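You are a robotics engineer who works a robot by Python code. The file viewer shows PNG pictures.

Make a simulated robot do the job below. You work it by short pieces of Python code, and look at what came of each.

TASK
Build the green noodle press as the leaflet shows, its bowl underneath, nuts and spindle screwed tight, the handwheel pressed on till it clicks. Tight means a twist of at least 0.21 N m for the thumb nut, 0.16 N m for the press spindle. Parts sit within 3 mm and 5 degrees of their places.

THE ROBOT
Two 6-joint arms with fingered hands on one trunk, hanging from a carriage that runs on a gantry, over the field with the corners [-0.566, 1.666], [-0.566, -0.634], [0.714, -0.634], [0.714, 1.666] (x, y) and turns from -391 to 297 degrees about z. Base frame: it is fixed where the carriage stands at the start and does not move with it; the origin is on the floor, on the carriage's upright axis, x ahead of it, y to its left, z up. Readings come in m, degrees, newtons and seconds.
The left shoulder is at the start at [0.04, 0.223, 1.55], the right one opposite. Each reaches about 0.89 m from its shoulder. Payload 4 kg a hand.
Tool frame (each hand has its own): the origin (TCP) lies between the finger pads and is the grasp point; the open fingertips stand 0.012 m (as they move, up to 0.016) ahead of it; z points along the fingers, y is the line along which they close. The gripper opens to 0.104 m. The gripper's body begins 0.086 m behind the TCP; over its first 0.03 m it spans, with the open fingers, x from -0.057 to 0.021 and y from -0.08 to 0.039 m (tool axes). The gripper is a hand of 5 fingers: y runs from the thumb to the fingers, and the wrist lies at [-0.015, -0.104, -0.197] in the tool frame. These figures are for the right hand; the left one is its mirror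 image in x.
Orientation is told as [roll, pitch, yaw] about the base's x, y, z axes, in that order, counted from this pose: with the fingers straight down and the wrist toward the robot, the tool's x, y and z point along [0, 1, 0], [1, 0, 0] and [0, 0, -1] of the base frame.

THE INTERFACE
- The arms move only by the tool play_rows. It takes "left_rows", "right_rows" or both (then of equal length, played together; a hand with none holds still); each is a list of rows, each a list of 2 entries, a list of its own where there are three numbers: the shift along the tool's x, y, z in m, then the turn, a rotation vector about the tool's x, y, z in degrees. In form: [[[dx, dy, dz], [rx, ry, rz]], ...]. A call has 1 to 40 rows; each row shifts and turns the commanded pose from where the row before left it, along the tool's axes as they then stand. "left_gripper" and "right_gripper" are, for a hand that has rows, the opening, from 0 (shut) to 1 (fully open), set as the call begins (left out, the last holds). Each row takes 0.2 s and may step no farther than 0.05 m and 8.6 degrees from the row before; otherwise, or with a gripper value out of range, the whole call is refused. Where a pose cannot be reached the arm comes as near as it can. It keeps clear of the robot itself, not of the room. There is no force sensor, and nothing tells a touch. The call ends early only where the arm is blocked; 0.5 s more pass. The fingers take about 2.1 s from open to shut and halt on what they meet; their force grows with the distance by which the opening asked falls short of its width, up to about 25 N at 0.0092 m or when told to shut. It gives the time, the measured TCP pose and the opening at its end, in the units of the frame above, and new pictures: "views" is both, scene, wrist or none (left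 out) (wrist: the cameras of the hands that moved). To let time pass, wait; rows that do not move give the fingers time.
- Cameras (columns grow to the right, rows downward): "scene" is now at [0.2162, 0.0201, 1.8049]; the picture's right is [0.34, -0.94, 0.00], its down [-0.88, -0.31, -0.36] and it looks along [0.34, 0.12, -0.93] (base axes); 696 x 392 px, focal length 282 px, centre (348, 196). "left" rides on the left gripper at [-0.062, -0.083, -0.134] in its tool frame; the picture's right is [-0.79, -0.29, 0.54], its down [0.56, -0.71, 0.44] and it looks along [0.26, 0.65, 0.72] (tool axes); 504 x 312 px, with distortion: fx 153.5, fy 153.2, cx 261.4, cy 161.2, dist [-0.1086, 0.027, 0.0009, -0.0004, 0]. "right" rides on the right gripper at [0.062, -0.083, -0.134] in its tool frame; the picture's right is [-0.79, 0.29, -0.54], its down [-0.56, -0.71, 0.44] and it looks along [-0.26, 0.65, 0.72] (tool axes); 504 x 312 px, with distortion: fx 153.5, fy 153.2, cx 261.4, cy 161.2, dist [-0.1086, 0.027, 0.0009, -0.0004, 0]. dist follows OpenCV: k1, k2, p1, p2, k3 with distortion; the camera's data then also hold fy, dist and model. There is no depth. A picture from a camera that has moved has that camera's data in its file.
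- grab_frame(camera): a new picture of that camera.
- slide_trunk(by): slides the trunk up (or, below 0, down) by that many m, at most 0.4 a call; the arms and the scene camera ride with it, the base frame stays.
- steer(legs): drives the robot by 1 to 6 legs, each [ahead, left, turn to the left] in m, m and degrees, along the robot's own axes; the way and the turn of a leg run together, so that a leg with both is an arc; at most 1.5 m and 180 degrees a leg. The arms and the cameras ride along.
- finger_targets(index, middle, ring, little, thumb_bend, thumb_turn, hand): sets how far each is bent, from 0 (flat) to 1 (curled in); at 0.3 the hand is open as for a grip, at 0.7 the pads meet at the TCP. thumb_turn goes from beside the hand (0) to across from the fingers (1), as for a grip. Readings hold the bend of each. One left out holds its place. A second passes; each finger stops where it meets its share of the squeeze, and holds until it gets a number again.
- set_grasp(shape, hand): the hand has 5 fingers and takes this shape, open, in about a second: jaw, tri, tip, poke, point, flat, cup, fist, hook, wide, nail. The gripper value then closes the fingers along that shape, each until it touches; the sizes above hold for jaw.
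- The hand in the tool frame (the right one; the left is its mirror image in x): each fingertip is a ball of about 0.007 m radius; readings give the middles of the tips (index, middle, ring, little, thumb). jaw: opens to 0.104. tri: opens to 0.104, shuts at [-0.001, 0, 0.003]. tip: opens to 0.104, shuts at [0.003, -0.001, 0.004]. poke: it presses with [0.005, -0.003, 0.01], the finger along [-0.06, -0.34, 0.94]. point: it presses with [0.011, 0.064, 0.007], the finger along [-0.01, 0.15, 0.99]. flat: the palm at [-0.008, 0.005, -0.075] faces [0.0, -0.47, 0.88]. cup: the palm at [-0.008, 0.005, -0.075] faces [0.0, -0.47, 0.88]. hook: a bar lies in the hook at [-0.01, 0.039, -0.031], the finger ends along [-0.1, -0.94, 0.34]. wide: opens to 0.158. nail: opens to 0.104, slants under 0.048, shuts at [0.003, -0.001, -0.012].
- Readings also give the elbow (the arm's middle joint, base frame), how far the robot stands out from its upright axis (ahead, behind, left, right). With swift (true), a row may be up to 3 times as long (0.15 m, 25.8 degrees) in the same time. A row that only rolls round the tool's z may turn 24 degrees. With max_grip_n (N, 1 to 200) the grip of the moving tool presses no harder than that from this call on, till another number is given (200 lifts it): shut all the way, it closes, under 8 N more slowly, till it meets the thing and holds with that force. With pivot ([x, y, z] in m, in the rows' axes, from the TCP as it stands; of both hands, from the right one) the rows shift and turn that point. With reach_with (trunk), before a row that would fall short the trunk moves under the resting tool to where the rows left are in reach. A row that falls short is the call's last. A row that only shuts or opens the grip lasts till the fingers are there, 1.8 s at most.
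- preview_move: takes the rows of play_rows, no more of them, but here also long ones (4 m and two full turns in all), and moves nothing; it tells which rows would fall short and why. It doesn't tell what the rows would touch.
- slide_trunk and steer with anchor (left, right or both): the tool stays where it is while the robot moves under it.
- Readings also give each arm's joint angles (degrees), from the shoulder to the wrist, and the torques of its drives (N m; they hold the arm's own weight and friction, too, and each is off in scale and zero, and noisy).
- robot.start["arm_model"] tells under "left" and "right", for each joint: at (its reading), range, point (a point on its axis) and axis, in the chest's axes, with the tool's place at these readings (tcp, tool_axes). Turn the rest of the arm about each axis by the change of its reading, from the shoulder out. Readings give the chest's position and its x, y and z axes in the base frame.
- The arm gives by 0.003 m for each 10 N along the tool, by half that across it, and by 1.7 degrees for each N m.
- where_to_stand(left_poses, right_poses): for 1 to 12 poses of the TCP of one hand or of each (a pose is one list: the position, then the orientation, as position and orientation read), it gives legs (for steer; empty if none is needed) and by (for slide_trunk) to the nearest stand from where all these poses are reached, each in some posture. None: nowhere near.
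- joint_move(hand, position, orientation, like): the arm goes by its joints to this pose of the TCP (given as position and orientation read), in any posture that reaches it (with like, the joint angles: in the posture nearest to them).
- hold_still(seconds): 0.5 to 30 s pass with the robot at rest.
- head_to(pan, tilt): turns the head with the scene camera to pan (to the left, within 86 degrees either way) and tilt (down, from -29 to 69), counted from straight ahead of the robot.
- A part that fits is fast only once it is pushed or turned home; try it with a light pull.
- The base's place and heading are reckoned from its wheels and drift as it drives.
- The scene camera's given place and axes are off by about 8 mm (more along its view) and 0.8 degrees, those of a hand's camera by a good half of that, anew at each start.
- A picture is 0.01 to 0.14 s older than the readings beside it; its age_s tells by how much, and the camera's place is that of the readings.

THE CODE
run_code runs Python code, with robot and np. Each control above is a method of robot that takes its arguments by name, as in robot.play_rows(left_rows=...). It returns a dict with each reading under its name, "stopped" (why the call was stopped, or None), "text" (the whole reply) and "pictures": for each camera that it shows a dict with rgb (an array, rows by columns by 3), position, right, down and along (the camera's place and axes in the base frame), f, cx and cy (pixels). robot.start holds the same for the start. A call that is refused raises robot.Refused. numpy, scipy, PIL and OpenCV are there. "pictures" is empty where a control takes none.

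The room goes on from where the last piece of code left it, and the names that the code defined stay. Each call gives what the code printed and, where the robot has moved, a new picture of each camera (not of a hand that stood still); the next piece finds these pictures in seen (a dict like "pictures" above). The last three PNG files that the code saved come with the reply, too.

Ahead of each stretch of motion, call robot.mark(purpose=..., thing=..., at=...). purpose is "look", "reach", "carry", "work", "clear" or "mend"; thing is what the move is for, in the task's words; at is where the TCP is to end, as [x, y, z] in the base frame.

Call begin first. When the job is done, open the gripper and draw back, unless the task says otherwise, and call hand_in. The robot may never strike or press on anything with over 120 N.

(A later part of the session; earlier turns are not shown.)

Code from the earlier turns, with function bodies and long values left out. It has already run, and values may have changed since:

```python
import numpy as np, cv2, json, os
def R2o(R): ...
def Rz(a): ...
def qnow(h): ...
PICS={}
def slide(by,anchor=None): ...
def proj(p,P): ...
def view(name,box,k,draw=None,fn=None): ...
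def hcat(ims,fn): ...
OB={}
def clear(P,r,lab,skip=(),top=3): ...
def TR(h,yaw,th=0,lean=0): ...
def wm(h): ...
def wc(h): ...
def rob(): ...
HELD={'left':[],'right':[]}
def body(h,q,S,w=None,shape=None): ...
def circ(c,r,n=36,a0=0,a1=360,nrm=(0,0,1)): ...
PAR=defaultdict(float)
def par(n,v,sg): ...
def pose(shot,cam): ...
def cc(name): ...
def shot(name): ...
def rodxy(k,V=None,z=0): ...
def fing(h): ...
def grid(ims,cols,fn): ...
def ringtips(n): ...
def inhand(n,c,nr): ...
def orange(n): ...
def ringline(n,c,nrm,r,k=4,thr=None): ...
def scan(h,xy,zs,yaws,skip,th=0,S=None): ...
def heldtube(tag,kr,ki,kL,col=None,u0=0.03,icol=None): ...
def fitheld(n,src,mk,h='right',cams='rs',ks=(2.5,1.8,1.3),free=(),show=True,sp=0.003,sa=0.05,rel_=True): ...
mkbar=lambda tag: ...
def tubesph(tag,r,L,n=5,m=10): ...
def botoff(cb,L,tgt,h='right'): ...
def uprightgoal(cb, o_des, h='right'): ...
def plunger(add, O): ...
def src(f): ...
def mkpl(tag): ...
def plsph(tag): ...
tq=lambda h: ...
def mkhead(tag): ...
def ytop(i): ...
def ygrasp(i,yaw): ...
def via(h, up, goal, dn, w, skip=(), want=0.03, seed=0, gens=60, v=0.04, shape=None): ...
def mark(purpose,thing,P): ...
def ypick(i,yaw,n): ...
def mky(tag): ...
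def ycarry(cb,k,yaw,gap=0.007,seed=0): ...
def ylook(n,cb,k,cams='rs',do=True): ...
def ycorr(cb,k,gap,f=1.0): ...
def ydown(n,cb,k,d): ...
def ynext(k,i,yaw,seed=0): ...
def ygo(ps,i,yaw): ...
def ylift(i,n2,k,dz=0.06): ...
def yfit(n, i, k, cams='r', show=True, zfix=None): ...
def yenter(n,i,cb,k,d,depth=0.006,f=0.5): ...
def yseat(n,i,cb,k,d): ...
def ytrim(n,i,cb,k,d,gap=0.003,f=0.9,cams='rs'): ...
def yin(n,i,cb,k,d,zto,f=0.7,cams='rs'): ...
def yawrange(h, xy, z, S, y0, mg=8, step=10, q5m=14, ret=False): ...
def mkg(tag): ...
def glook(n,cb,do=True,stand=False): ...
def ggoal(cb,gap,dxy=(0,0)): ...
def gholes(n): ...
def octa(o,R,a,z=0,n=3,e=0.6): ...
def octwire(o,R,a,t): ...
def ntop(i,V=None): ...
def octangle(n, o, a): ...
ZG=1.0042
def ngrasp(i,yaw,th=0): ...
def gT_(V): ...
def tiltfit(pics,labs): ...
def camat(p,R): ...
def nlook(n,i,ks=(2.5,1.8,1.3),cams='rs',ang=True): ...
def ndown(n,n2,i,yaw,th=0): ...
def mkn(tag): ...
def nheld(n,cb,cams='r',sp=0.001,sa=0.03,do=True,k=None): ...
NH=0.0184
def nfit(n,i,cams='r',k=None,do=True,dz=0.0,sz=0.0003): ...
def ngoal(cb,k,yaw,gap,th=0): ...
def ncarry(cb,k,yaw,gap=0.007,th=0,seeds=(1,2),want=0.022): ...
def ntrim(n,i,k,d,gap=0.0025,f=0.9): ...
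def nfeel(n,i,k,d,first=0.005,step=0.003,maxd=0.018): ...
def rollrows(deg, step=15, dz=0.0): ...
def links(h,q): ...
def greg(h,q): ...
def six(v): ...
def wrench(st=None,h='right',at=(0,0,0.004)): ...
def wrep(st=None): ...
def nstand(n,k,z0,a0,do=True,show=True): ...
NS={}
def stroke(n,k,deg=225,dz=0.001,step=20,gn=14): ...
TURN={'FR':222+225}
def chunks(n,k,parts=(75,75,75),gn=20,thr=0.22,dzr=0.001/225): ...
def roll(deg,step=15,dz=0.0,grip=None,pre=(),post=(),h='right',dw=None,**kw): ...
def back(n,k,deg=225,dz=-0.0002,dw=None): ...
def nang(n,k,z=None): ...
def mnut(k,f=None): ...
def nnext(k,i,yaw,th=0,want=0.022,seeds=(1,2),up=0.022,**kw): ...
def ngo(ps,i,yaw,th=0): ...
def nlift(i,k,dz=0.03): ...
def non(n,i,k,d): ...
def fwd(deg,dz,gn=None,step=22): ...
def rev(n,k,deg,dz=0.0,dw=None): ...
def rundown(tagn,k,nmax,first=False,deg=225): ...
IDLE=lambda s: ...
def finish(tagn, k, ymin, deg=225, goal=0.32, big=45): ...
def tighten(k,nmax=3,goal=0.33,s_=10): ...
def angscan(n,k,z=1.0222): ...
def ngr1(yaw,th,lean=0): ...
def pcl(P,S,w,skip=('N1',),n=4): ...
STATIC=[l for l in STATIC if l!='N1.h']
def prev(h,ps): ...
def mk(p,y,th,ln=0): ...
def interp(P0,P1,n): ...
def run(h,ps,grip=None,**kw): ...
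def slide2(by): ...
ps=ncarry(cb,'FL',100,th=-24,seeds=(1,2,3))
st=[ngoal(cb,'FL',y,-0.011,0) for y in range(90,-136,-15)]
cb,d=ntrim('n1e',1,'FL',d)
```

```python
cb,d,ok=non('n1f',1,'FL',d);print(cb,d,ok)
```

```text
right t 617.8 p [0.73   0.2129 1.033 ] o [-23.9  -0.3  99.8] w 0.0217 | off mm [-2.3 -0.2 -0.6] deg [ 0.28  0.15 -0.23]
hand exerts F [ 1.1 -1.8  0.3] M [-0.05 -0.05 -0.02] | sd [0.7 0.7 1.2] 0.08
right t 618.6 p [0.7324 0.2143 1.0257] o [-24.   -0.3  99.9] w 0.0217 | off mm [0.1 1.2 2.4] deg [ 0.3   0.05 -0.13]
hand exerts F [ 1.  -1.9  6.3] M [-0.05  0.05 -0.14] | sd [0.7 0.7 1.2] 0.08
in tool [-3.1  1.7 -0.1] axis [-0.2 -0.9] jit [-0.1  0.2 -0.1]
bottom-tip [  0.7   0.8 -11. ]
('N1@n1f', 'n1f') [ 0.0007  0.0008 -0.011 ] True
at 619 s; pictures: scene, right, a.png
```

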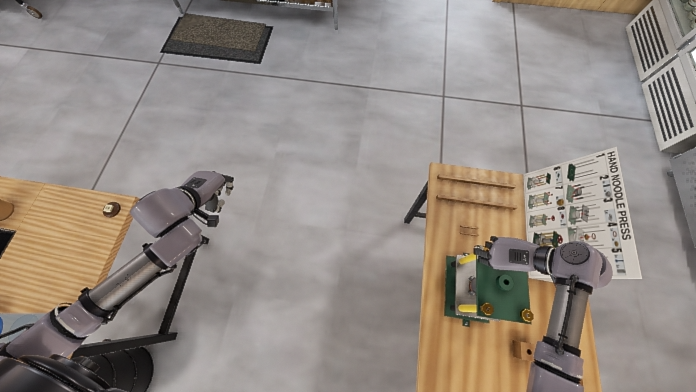

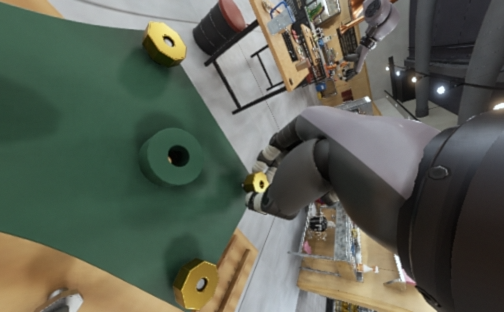

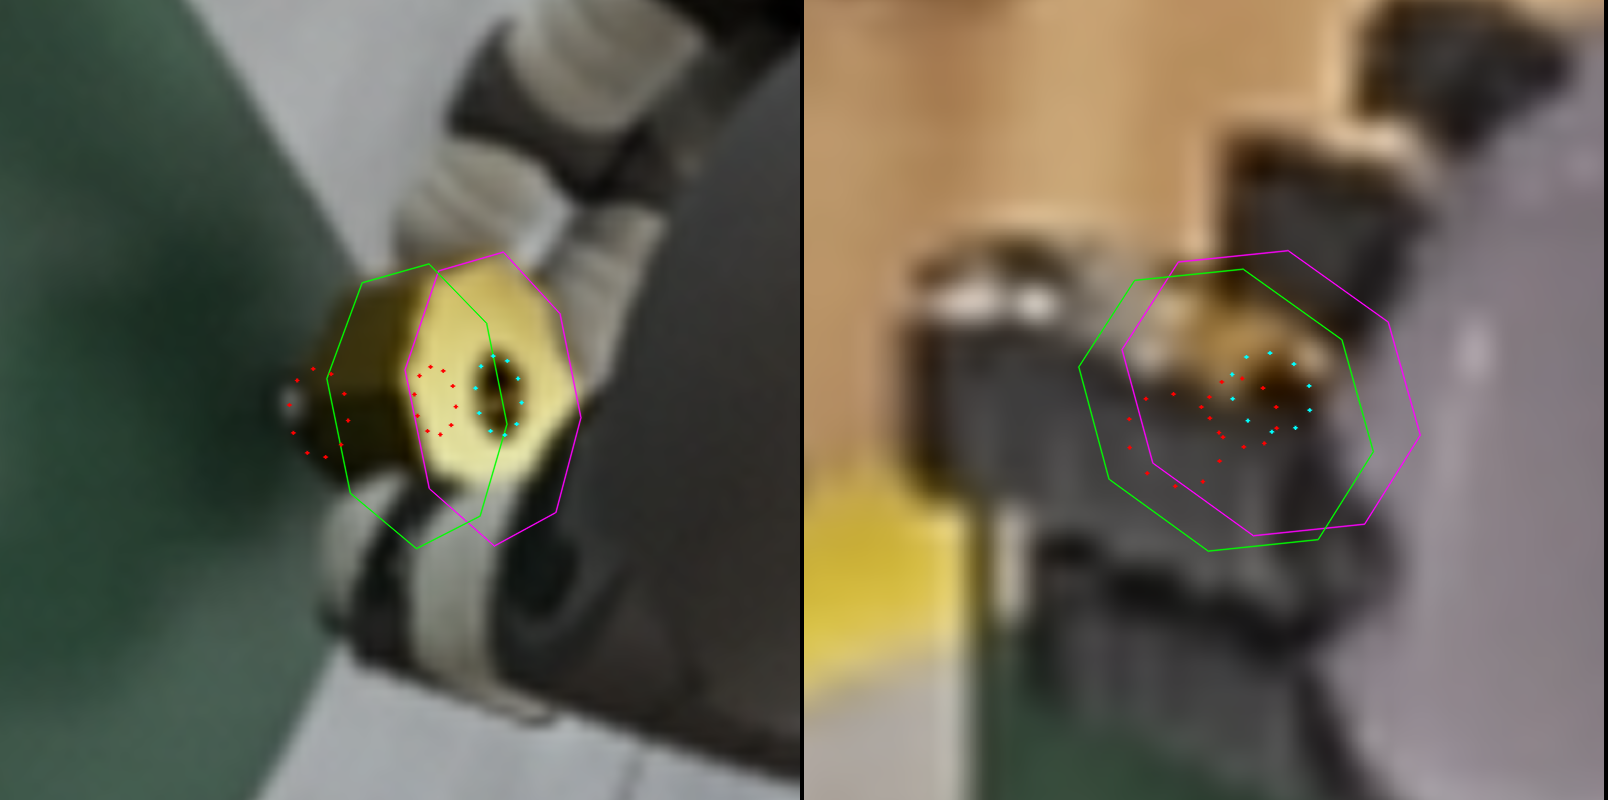

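```python
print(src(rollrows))
mark('work','thumb nut',wc('right'));TURN['FL']=0
pc,Rc=wc('right');ax=pc+Rc@np.array([-0.0025,0.0008,-0.0002])
def about(ax,P,deg,dz=0): 
    Q=Rz(deg);return (ax+Q@(P[0]-ax)+[0,0,dz],Q@P[1])
us=np.cumsum([0.5]+[1]*8+[0.5]);us/=us[-1]
ps=[about(ax,(pc,Rc),-115*u,-0.0002*u) for u in us]
run('right',ps,swift=True);TURN['FL']+=115;f=wrep();fing('right')
cb,d=nfit('n1g',1,k='FL')
```

```text
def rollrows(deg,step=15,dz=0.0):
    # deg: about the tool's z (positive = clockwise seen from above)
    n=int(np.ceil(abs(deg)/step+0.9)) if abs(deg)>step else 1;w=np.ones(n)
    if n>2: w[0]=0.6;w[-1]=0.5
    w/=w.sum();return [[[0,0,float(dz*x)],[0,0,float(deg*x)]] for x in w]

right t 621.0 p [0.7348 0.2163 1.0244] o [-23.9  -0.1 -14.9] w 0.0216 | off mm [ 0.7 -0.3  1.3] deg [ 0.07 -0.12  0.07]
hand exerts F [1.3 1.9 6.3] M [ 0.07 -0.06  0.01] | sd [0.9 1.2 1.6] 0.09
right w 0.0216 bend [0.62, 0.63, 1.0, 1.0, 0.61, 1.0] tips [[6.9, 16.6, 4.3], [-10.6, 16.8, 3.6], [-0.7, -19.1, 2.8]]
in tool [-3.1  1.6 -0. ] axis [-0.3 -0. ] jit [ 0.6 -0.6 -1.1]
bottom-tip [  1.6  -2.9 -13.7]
at 621 s; pictures: scene, right, a.png
```

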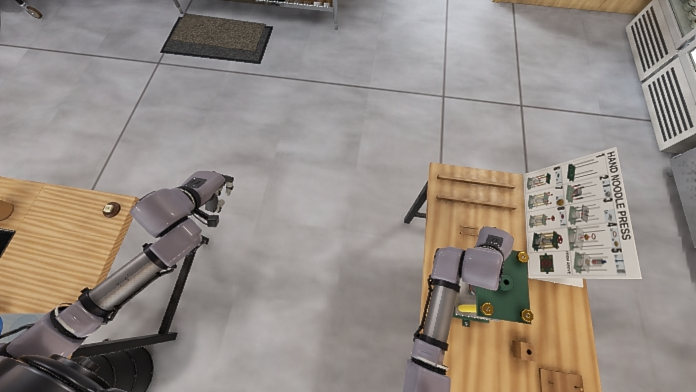

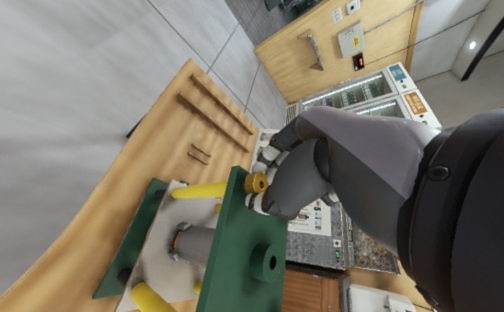

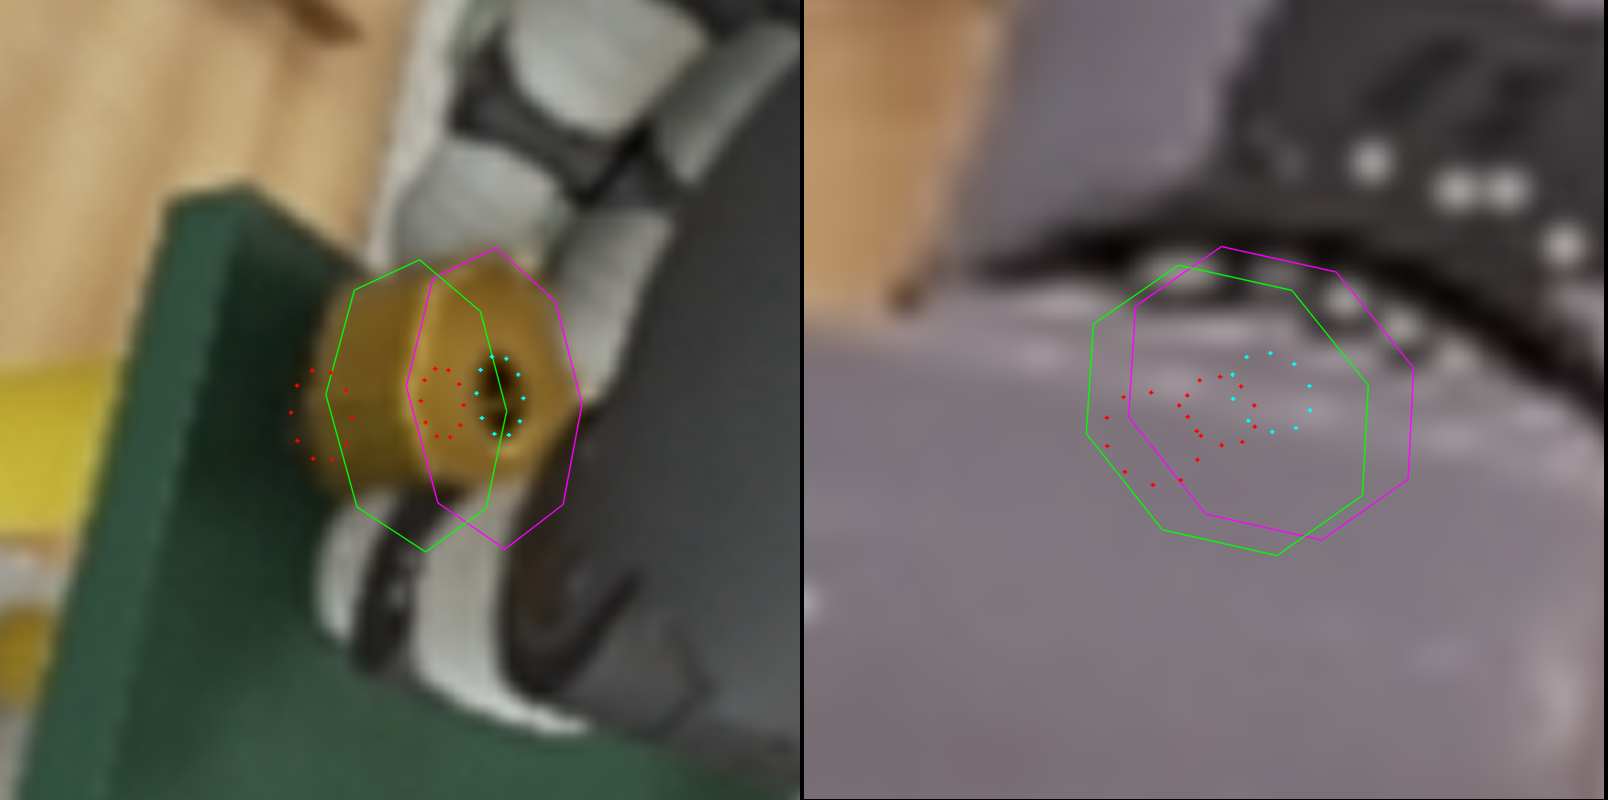

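```python
HELD['right']=[]
pc,Rc=wc('right');pe=np.r_[rodxy('FL')[:2]+[-0.0003,0.0005],1.0256]
us=np.cumsum([0.5]+[1]*8+[0.5]);us/=us[-1]
ps=[(pc,Rc)]+[(pc+(pe-pc)*u,TR('right',-15+108*u,-24*(1-u))) for u in us]
ps[0]=(pc+[0,0,0.0002],Rc)
run('right',ps,grip=0.041/0.104,swift=True);shot('n1r0')
NS.update(z=1.0265,j=0,ims=[])
a_=nang('n1r0','FL',NS['z']);o,im=nstand('n1r0','FL',NS['z'],a_,do=False);NS['z']=o[2];NS['ims'].append(im);NS['t']=pose('n1r0','right')[1].T@(o-pose('n1r0','right')[0]);hcat([im],'a.png')
print(robot.preview_move(right_rows=rollrows(175,22))['text'][:200])
```

```text
right t 624.7 p [0.7331 0.2154 1.0276] o [ 0.1 -0.1 93. ] w 0.0412 | off mm [-0.6 -0.9  2. ] deg [ 0.09  0.11 -0.03]
nut top 1.0276 gap 5.0 in tool [-0.2 -0.2 -1.3] flats rel. hand -1.7
every row is in reach
right fingertips at the last pose, as now bent (base frame): [[0.745, 0.19, 1.022], [0.727, 0.188, 1.023], [0.706, 0.22, 1.081], [0.69, 0.22, 1.088], [0.729, 0.245, 1.023]]
at 625 s; pictures: scene, right, a.png
```

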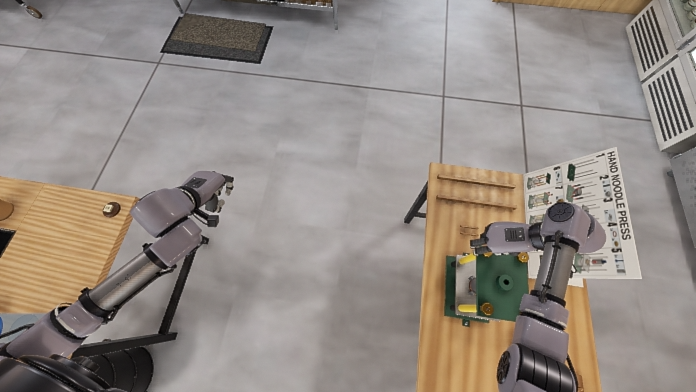

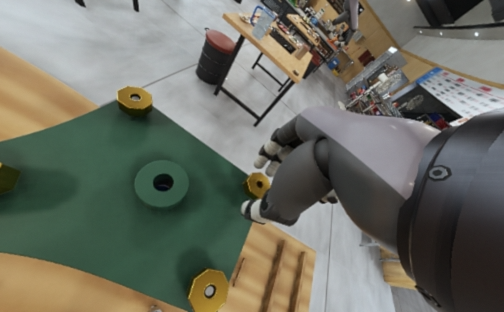

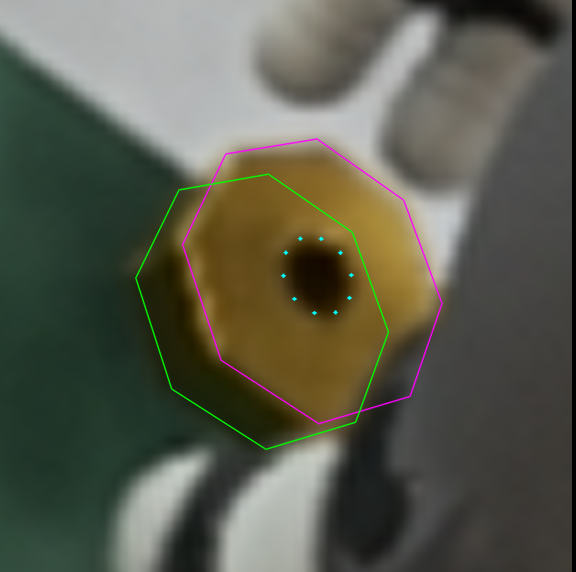

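```python
_roll0=roll
def roll(*a,**k):
    r=_roll0(*a,**k)
    if r.get('stopped') or 'out of reach' in r['text']: raise RuntimeError('roll ended early')
    return r
def rundown(tagn,k,nmax,deg=174):
    pz=deg/360*0.00125
    for j in range(nmax):
        fwd(deg,pz+np.clip(NS['t'][2]+0.0012,-0.001,0.001)*0.7,gn=16)
        TURN[k]+=deg;f=wrep();m=mnut(k,f)
        if m>0.16: print('twist',m);return 'seat'
        NS['z']-=pz;NS['j']+=1
        R=wm('right')[1];dw=-(R@np.r_[f[:2],0])*0.00025;dw[2]=0
        rev('%sr%d'%(tagn,NS['j']),k,deg,dz=-min(0.002,max(0,f[2]-2.5)*0.0004),dw=dw)
    return 'more'
print(rundown('n1','FL',4),TURN); hcat(NS['ims'][-3:],'a.png')
```

```text
right t 627.6 p [0.7333 0.2159 1.0271] o [  0.2  -0.2 -81. ] w 0.0222 | off mm [-0.4 -0.4  2. ] deg [-0.17 -0.23 -0.03]
hand exerts F [-0.2 -2.3 -0.7] M [0.03 0.   0.  ] | sd [0.8 1.2 1.1] 0.08
right t 630.6 p [0.7337 0.2158 1.024 ] o [ 0.2 -0.1 93.1] w 0.0407 | off mm [-0.1  0.1 -1.1] deg [0.09 0.21 0.07]
nut top 1.0270 gap 4.4 in tool [-0.8  0.  -2.9] flats rel. hand 6.1
right t 633.4 p [0.7338 0.2155 1.0244] o [  0.2  -0.1 -81. ] w 0.022 | off mm [ 0.  -0.2 -0.7] deg [-0.07 -0.21 -0.03]
hand exerts F [-1.   0.8  0.7] M [ 0.   -0.05 -0.01] | sd [0.8 1.2 1.1] 0.08
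right t 636.3 p [0.734  0.2153 1.0258] o [-0.1 -0.2 93.2] w 0.042 | off mm [-0.  -0.7  0.7] deg [ 0.21 -0.09  0.17]
nut top 1.0265 gap 3.9 in tool [-0.6 -0.  -0.8] flats rel. hand 17.2
right t 639.0 p [0.7353 0.2153 1.0255] o [  0.3   0.1 -81.1] w 0.0228 | off mm [ 1.3 -0.7  1.2] deg [ 0.15 -0.28 -0.13]
hand exerts F [-2.4  3.8  3.8] M [-0.04  0.02  0.01] | sd [0.8 1.2 1.1] 0.08
right t 641.8 p [0.7335 0.2171 1.0258] o [ 0.1 -0.2 93.2] w 0.0418 | off mm [-1.   0.1  1. ] deg [0.19 0.11 0.17]
nut top 1.0259 gap 3.3 in tool [-0.5 -0.9 -1.3] flats rel. hand -4.9
right t 644.6 p [0.7345 0.2159 1.0247] o [  0.1   0.1 -81.1] w 0.0221 | off mm [ 0.  -1.1  0.4] deg [ 0.11 -0.08 -0.13]
hand exerts F [-0.6 -2.3 -0.1] M [-0.06 -0.06  0.05] | sd [0.8 1.2 1.1] 0.08
right t 647.5 p [0.7336 0.2164 1.0256] o [-0.1 -0.4 92.9] w 0.0419 | off mm [-1.1 -0.1  1.3] deg [ 0.4  -0.08 -0.13]
nut top 1.0253 gap 2.7 in tool [ 0.3 -0.8 -0.8] flats rel. hand 3.1
more {'FR': 1572, 'BL': 1653, 'BR': 1635, 'FL': 811}
at 647 s; pictures: scene, a.png
```

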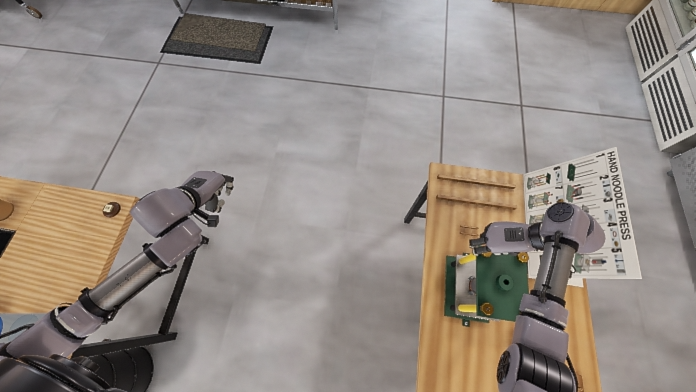

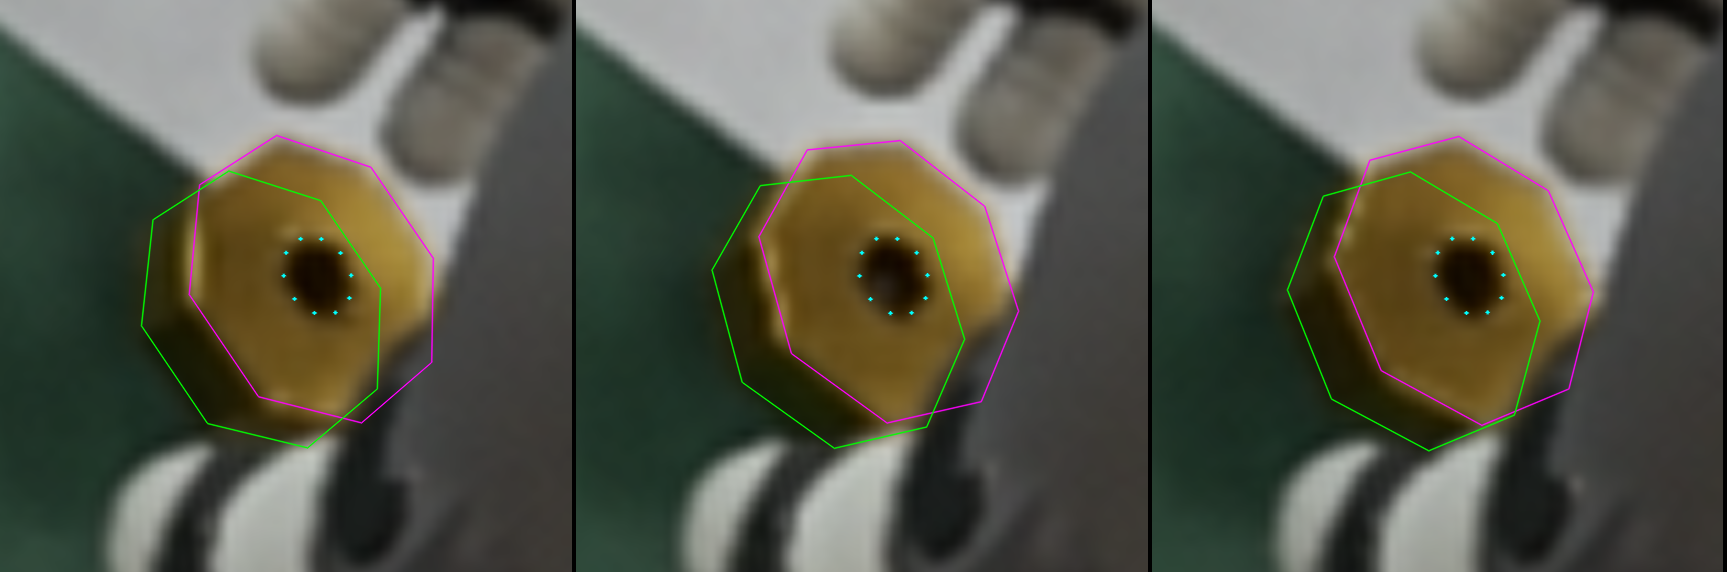

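```python
print(rundown('n1','FL',4),TURN); hcat(NS['ims'][-3:],'a.png')
```

```text
right t 650.5 p [0.7325 0.2151 1.0252] o [  0.   0. -81.] w 0.0215 | off mm [-2.2 -1.4  1.8] deg [ 0.    0.   -0.03]
hand exerts F [0.6 2.  2. ] M [ 0.05 -0.04  0.02] | sd [0.8 1.2 1.1] 0.08
right t 653.5 p [0.7349 0.2165 1.0241] o [-0.1 -0.1 93. ] w 0.0418 | off mm [ 0.4 -0.4  0.7] deg [ 0.11 -0.09 -0.03]
nut top 1.0247 gap 2.1 in tool [ 0.9 -0.7 -0.6] flats rel. hand 18.7
right t 656.3 p [0.7329 0.2167 1.0231] o [  0.   -0.1 -81. ] w 0.0209 | off mm [-1.6 -0.2  0.7] deg [-0.1  -0.02 -0.03]
hand exerts F [ 1.5 -0.9  3.1] M [-0.03 -0.04  0.06] | sd [0.8 1.2 1.1] 0.08
right t 659.2 p [0.7325 0.2168 1.023 ] o [-0.1 -0.2 93.3] w 0.0424 | off mm [-1.6  0.2  0.4] deg [ 0.21 -0.09  0.27]
nut top 1.0241 gap 1.5 in tool [-0.8 -0.6 -1.6] flats rel. hand -16.0
right t 662.1 p [0.7348 0.2152 1.0232] o [  0.3  -0.2 -81. ] w 0.0208 | off mm [ 0.7 -1.4  0.9] deg [-0.15 -0.33 -0.03]
hand exerts F [-4.2  1.2 -0.5] M [-0.05 -0.01 -0.02] | sd [0.8 1.2 1.1] 0.08
right t 665.0 p [0.7336 0.2167 1.0225] o [-0.1  0.  93.1] w 0.0413 | off mm [-1.5 -0.4  0.2] deg [ 0.01 -0.1   0.07]
nut top 1.0231 gap 0.5 in tool [ 0.1 -0.4 -0.8] flats rel. hand -5.6
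right t 667.9 p [0.7325 0.2159 1.0228] o [ -0.1   0.2 -81. ] w 0.0208 | off mm [-2.6 -1.2  1.4] deg [ 0.18  0.13 -0.03]
hand exerts F [ 0.7 -2.6 -0.3] M [-0.08  0.07  0.03] | sd [0.8 1.2 1.1] 0.08
right t 670.7 p [0.7351 0.2161 1.0209] o [-0.3 -0.2 93.2] w 0.0412 | off mm [ 0.1 -0.3 -0.5] deg [ 0.22 -0.29  0.17]
nut top 1.0229 gap 0.3 in tool [ 1.3 -0.3 -0.9] flats rel. hand 8.8
more {'FR': 1572, 'BL': 1653, 'BR': 1635, 'FL': 1507}
at 671 s; pictures: scene, a.png
```

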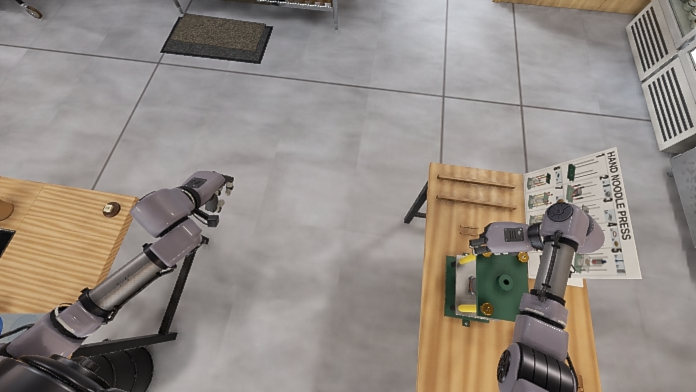

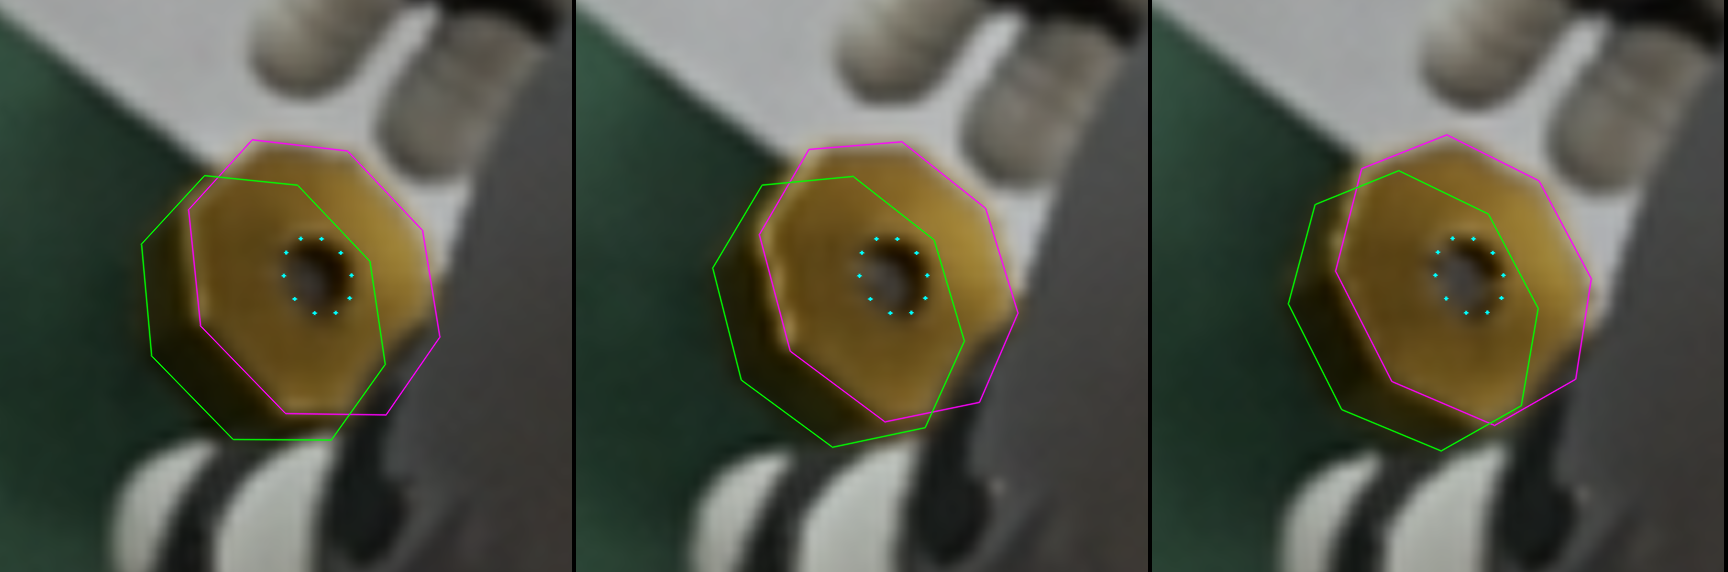

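```python
hist,used=finish('n1','FL',-81,deg=174,goal=0.33,big=40);print(hist,used,TURN)
shot('n1t');view('n1t_r',(230,155,290,215),10,fn='a.png');print(octangle('n1t_r',rodxy('FL',z=1.0222),PAR['Na']-0.0002))
```

```text
right t 672.6 p [0.7346 0.2151 1.0206] o [ 0.2 -0.1 53. ] w 0.0174 | off mm [-0.4 -1.3 -0.6] deg [ 0.2   0.1  -0.02]
  used 40 M -0.00 t6 0.01 F [-0.   0.4  0.1] thumb x -1.4
right t 673.9 p [0.7348 0.216  1.021 ] o [ 0.2 -0.1 13.2] w 0.0173 | off mm [-0.2 -0.4 -0.1] deg [ 0.22 -0.05  0.18]
  used 80 M 0.19 t6 0.14 F [-1.7  0.5  1.5] thumb x -5.0
right t 674.9 p [0.7337 0.2153 1.0199] o [ 0.3 -0.1  2.8] w 0.0168 | off mm [-1.3 -1.1 -1.2] deg [ 0.3  -0.09  0.78]
  used 91 M 0.15 t6 0.28 F [ 2.  -0.6 -2.9] thumb x -2.7
right t 675.6 p [0.7343 0.2156 1.0222] o [ 0.4  0.  -8. ] w 0.0168 | off mm [-0.7 -0.8  1.1] deg [ 0.4  -0.06  0.98]
  used 102 M 0.32 t6 0.39 F [ 3.4 -2.1 -4.4] thumb x -2.7
right t 676.2 p [0.7341 0.2154 1.0223] o [  0.2  -0.3 -18.8] w 0.0173 | off mm [-0.9 -1.   1.2] deg [ 0.09 -0.35  1.18]
  used 113 M 0.47 t6 0.57 F [ 5.  -3.3 -4.6] thumb x -3.5
[np.float64(-0.0), np.float64(0.19), np.float64(0.15), np.float64(0.32), np.float64(0.47)] 113 {'FR': 1572, 'BL': 1653, 'BR': 1635, 'FL': 1620}
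15.0
at 676 s; pictures: scene, right, a.png
```

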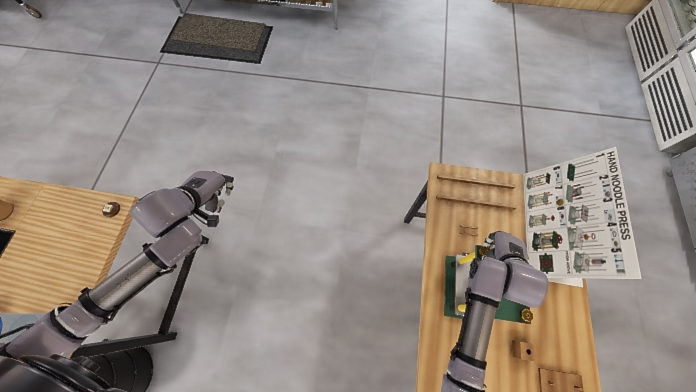

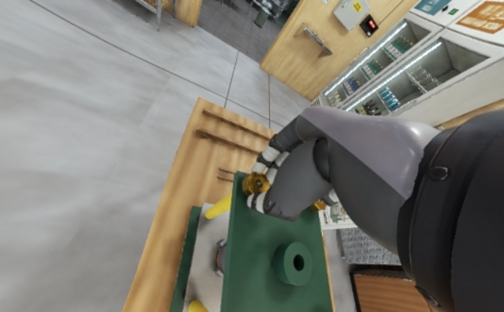

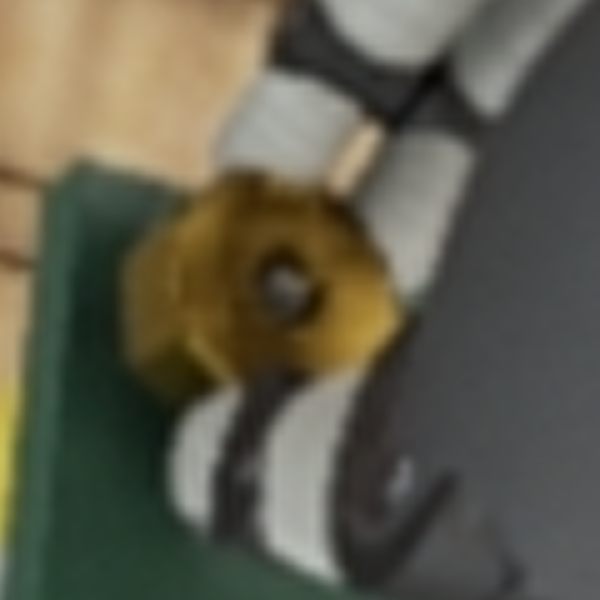

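```python
OB['nutFL']=('c',*rodxy('FL')[:2],0.015,ZG,ZG+NH)
STATIC=[l for l in STATIC if not l.startswith('rodFL')]
SP=np.array([0.7487,0.0365,0.79])
c_=[]
for n in PICS:
    try: cam=cc(n)
    except Exception as e: continue
    d_=SP-cam['position'] if 'position' in cam else None
    uv=proj(cam,SP[None])[0];H,W=cam['rgb'].shape[:2]
    if d_ is not None and d_@np.array(cam['along'])>0.3*np.linalg.norm(d_) and 15<uv[0]<W-15 and 15<uv[1]<H-15:
        u2=proj(cam,(SP+[0,0,0.03])[None])[0];u3=proj(cam,circ(SP,0.017,8)[0]);c_.append((round(np.linalg.norm(u3-uv,axis=1).mean(),1),n,uv.round(0)))
c_.sort(key=lambda x:-x[0]);print(c_[:40])
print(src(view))
import os;print([f for f in os.listdir('.') if f.endswith('.png')][:60])
```

```text
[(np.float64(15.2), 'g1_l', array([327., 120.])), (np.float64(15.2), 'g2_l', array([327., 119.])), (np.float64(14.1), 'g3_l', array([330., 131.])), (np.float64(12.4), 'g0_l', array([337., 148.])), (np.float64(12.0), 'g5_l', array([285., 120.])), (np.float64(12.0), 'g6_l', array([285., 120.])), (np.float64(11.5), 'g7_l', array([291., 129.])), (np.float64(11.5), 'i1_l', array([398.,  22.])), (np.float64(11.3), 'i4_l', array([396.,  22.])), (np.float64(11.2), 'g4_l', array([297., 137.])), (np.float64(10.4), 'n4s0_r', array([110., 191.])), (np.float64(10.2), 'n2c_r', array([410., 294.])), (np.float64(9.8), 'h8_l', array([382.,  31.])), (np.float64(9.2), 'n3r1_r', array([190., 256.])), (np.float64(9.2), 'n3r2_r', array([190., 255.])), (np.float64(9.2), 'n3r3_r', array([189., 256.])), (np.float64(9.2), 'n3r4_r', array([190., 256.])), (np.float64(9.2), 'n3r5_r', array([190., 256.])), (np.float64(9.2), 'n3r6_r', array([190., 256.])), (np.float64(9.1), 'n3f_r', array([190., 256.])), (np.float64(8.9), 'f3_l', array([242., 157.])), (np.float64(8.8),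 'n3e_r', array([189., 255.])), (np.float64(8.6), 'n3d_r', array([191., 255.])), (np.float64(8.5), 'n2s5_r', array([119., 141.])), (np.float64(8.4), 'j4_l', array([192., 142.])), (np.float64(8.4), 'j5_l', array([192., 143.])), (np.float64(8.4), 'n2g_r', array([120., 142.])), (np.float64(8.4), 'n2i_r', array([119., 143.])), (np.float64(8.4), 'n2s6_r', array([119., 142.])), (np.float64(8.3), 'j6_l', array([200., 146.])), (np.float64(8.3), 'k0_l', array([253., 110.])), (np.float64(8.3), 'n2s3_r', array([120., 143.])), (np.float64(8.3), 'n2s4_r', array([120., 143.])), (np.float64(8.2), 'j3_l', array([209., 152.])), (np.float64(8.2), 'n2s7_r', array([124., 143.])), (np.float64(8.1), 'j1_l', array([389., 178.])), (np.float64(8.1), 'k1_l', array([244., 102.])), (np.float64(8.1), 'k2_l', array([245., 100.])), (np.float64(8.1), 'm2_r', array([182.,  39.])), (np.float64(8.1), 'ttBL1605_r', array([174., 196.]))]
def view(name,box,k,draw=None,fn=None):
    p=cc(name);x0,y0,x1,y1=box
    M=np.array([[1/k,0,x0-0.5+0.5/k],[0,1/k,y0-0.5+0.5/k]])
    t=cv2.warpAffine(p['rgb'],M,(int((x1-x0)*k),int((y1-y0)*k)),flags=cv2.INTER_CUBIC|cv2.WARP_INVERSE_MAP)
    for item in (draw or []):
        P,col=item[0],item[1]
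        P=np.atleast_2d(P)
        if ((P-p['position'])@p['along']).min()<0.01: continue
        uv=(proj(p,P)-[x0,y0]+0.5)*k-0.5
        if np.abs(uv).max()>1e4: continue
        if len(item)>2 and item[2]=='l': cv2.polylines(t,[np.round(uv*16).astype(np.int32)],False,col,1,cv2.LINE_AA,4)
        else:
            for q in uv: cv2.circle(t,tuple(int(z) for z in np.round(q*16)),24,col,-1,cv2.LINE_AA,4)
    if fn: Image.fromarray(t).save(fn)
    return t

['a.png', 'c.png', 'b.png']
at 676 s; pictures: none, as the robot has not moved
```

```python
def crop(n,P,r,px=420,draw=None):
    cam=cc(n);P=np.array(P,float);uv=proj(cam,P[None])[0];r_=max(np.abs(proj(cam,np.vstack([circ(P,r,12)[0],[P+[0,0,r],P-[0,0,r]]]))-uv).max(),4)
    return view(n,(uv[0]-r_,uv[1]-r_,uv[0]+r_,uv[1]+r_),px/(2*r_),draw=draw)
ims=[crop(n,[0.7487,0.0365,0.785],0.05) for n in ('g1_l','g3_l','g0_l','g5_l','g4_l','f3_l','n3r3_r','n2s5_r')]
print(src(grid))
grid(ims,4,'a.png') if True else None
# leaflet
c_=[]
LP=np.array([0.86,-0.10,0.82])
for n in PICS:
    try: cam=cc(n)
    except Exception as e: continue
    d_=LP-cam['position'];uv=proj(cam,LP[None])[0];H,W=cam['rgb'].shape[:2]
    if d_@np.array(cam['along'])>0.5*np.linalg.norm(d_) and 30<uv[0]<W-30 and 30<uv[1]<H-30:
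        u3=proj(cam,np.array([LP+[0.02,0,0],LP+[0,-0.01,0.0172]]))-uv;c_.append((round(abs(np.cross(u3[0],u3[1]))**0.5,1),n,uv.round(0).tolist()))
c_.sort(key=lambda x:-x[0]);print(c_[:16])
```

```text
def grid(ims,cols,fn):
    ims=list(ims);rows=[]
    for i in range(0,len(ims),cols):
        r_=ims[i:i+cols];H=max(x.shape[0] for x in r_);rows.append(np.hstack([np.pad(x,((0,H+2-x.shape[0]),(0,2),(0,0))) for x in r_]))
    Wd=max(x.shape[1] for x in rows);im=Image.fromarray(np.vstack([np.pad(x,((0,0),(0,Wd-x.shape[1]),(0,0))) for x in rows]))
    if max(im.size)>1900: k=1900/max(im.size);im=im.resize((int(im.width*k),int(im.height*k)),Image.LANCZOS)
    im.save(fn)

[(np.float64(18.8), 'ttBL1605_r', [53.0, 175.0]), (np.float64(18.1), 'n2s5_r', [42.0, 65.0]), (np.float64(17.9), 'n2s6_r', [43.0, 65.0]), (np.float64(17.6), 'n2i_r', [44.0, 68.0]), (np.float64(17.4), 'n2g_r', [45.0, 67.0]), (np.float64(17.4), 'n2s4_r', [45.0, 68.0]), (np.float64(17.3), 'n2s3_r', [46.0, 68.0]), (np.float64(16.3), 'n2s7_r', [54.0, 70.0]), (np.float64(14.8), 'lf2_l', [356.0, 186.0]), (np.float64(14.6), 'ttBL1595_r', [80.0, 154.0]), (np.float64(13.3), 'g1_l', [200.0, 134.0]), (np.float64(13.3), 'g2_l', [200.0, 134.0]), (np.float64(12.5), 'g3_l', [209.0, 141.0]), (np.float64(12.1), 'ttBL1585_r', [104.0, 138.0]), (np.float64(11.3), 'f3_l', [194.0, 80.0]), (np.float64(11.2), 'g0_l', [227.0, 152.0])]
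at 676 s; pictures: a.png
```

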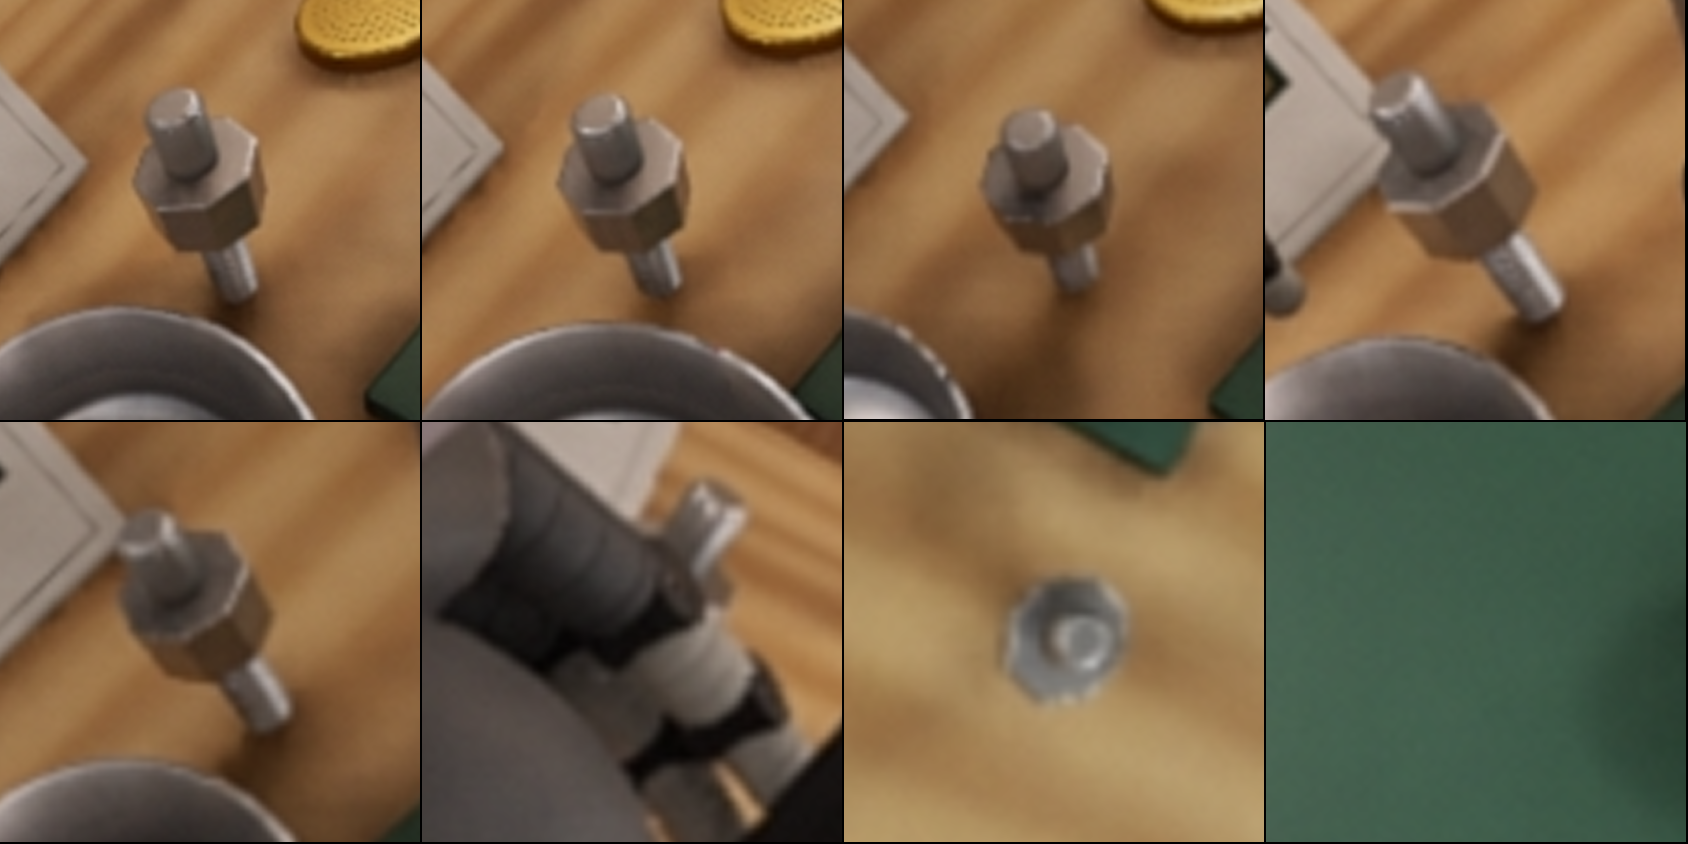

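```python
ob=OB['leaf'];c0=ob[1];Rl=ob[3]
ex=np.array([-1.,0,0]);up=Rl[:,1]*np.sign(Rl[2,1]);
def rect(n,u0,u1,v0,v1,k=4200):
    cam=cc(n);us=np.arange(u0,u1,1/k);vs=np.arange(v1,v0,-1/k);U,V_=np.meshgrid(us,vs)
    P=c0+U[...,None]*ex+V_[...,None]*up;uv=proj(cam,P.reshape(-1,3)).reshape(*U.shape,2).astype(np.float32)
    return cv2.remap(cam['rgb'],uv[...,0],uv[...,1],cv2.INTER_CUBIC)
ims=[rect(n,-0.02,0.21,-0.15,-0.0) for n in ('n2s5_r','ttBL1605_r','n4s0_r','lf2_l')]
grid(ims,2,'a.png')
```

```text
at 676 s; pictures: a.png
```

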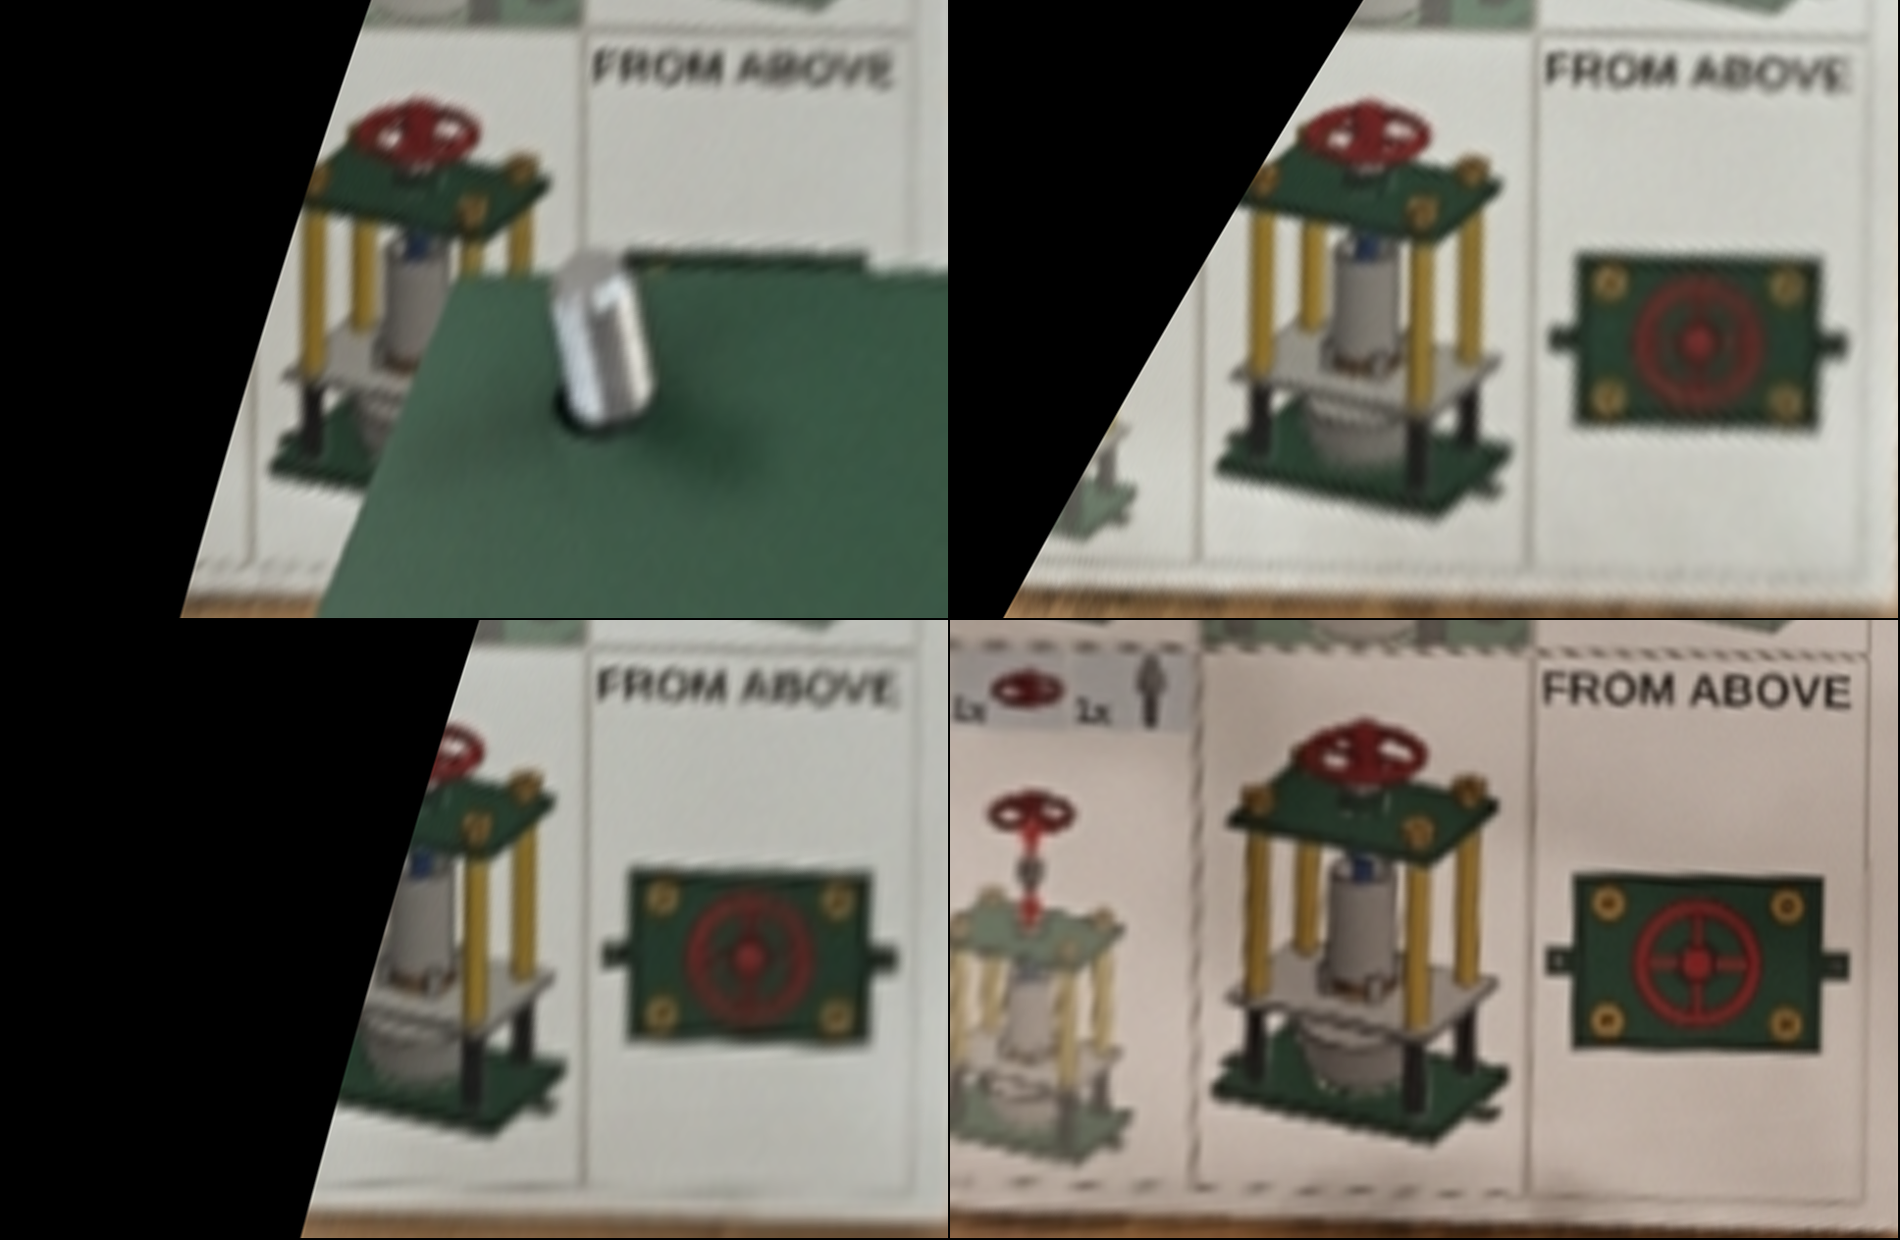

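```python
for k,v,s_ in (('Px',0.7487,0.003),('Py',0.0365,0.003),('Pa',0.0,0.5),('Pz1',0.804,0.004),('Pz0',0.781,0.004),('Pz2',0.825,0.004),('PA',0.0155,0.002),('Pr2',0.007,0.002),('Pr0',0.0058,0.002)):
    if k in PAR: print('exists',k)
for k,v,s_ in (('Qx',0.7487,0.003),('Qy',0.0365,0.003),('Qa',0.0,0.5),('Qz1',0.804,0.004),('Qh',0.023,0.004),('Qs',0.021,0.004),('QA',0.0155,0.002),('Qr2',0.007,0.002),('Qr0',0.0058,0.002),('QL',0.063,0.004)):
    assert k not in PAR,k;par(k,v,s_)
def spO(V=None): V=V or PAR;return np.array([V['Qx'],V['Qy'],V['Qz1']]),Rz(np.degrees(V['Qa']))
def spwire(o,R,V=None):
    V=V or PAR;z=R[:,2]
    return octwire(o,R,V['QA'],V['Qh'])+[(circ(o+z*V['Qs'],V['Qr2'],12,nrm=z)[0],(0,255,255)),(circ(o,V['Qr2'],12,nrm=z)[0],(0,255,255)),(circ(o-z*V['QL'],V['Qr0'],12,nrm=z)[0],(255,0,0))]
SPP=['g1_l','g3_l','g0_l','g5_l','g4_l','n3r3_r','n4f_r','n1f_r']
def spshow(names=SPP,cols=4): grid([crop(n,[PAR['Qx'],PAR['Qy'],0.787],0.045,460,spwire(*spO())) for n in names],cols,'a.png')
print([octangle(n,spO()[0],0.0155) for n in SPP])
spshow()
```

```text
exists Px
exists Py
[np.float64(4.5), np.float64(9.0), np.float64(18.0), np.float64(-10.5), np.float64(-10.5), np.float64(-13.5), np.float64(-21.0), np.float64(-21.0)]
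at 676 s; pictures: a.png
```

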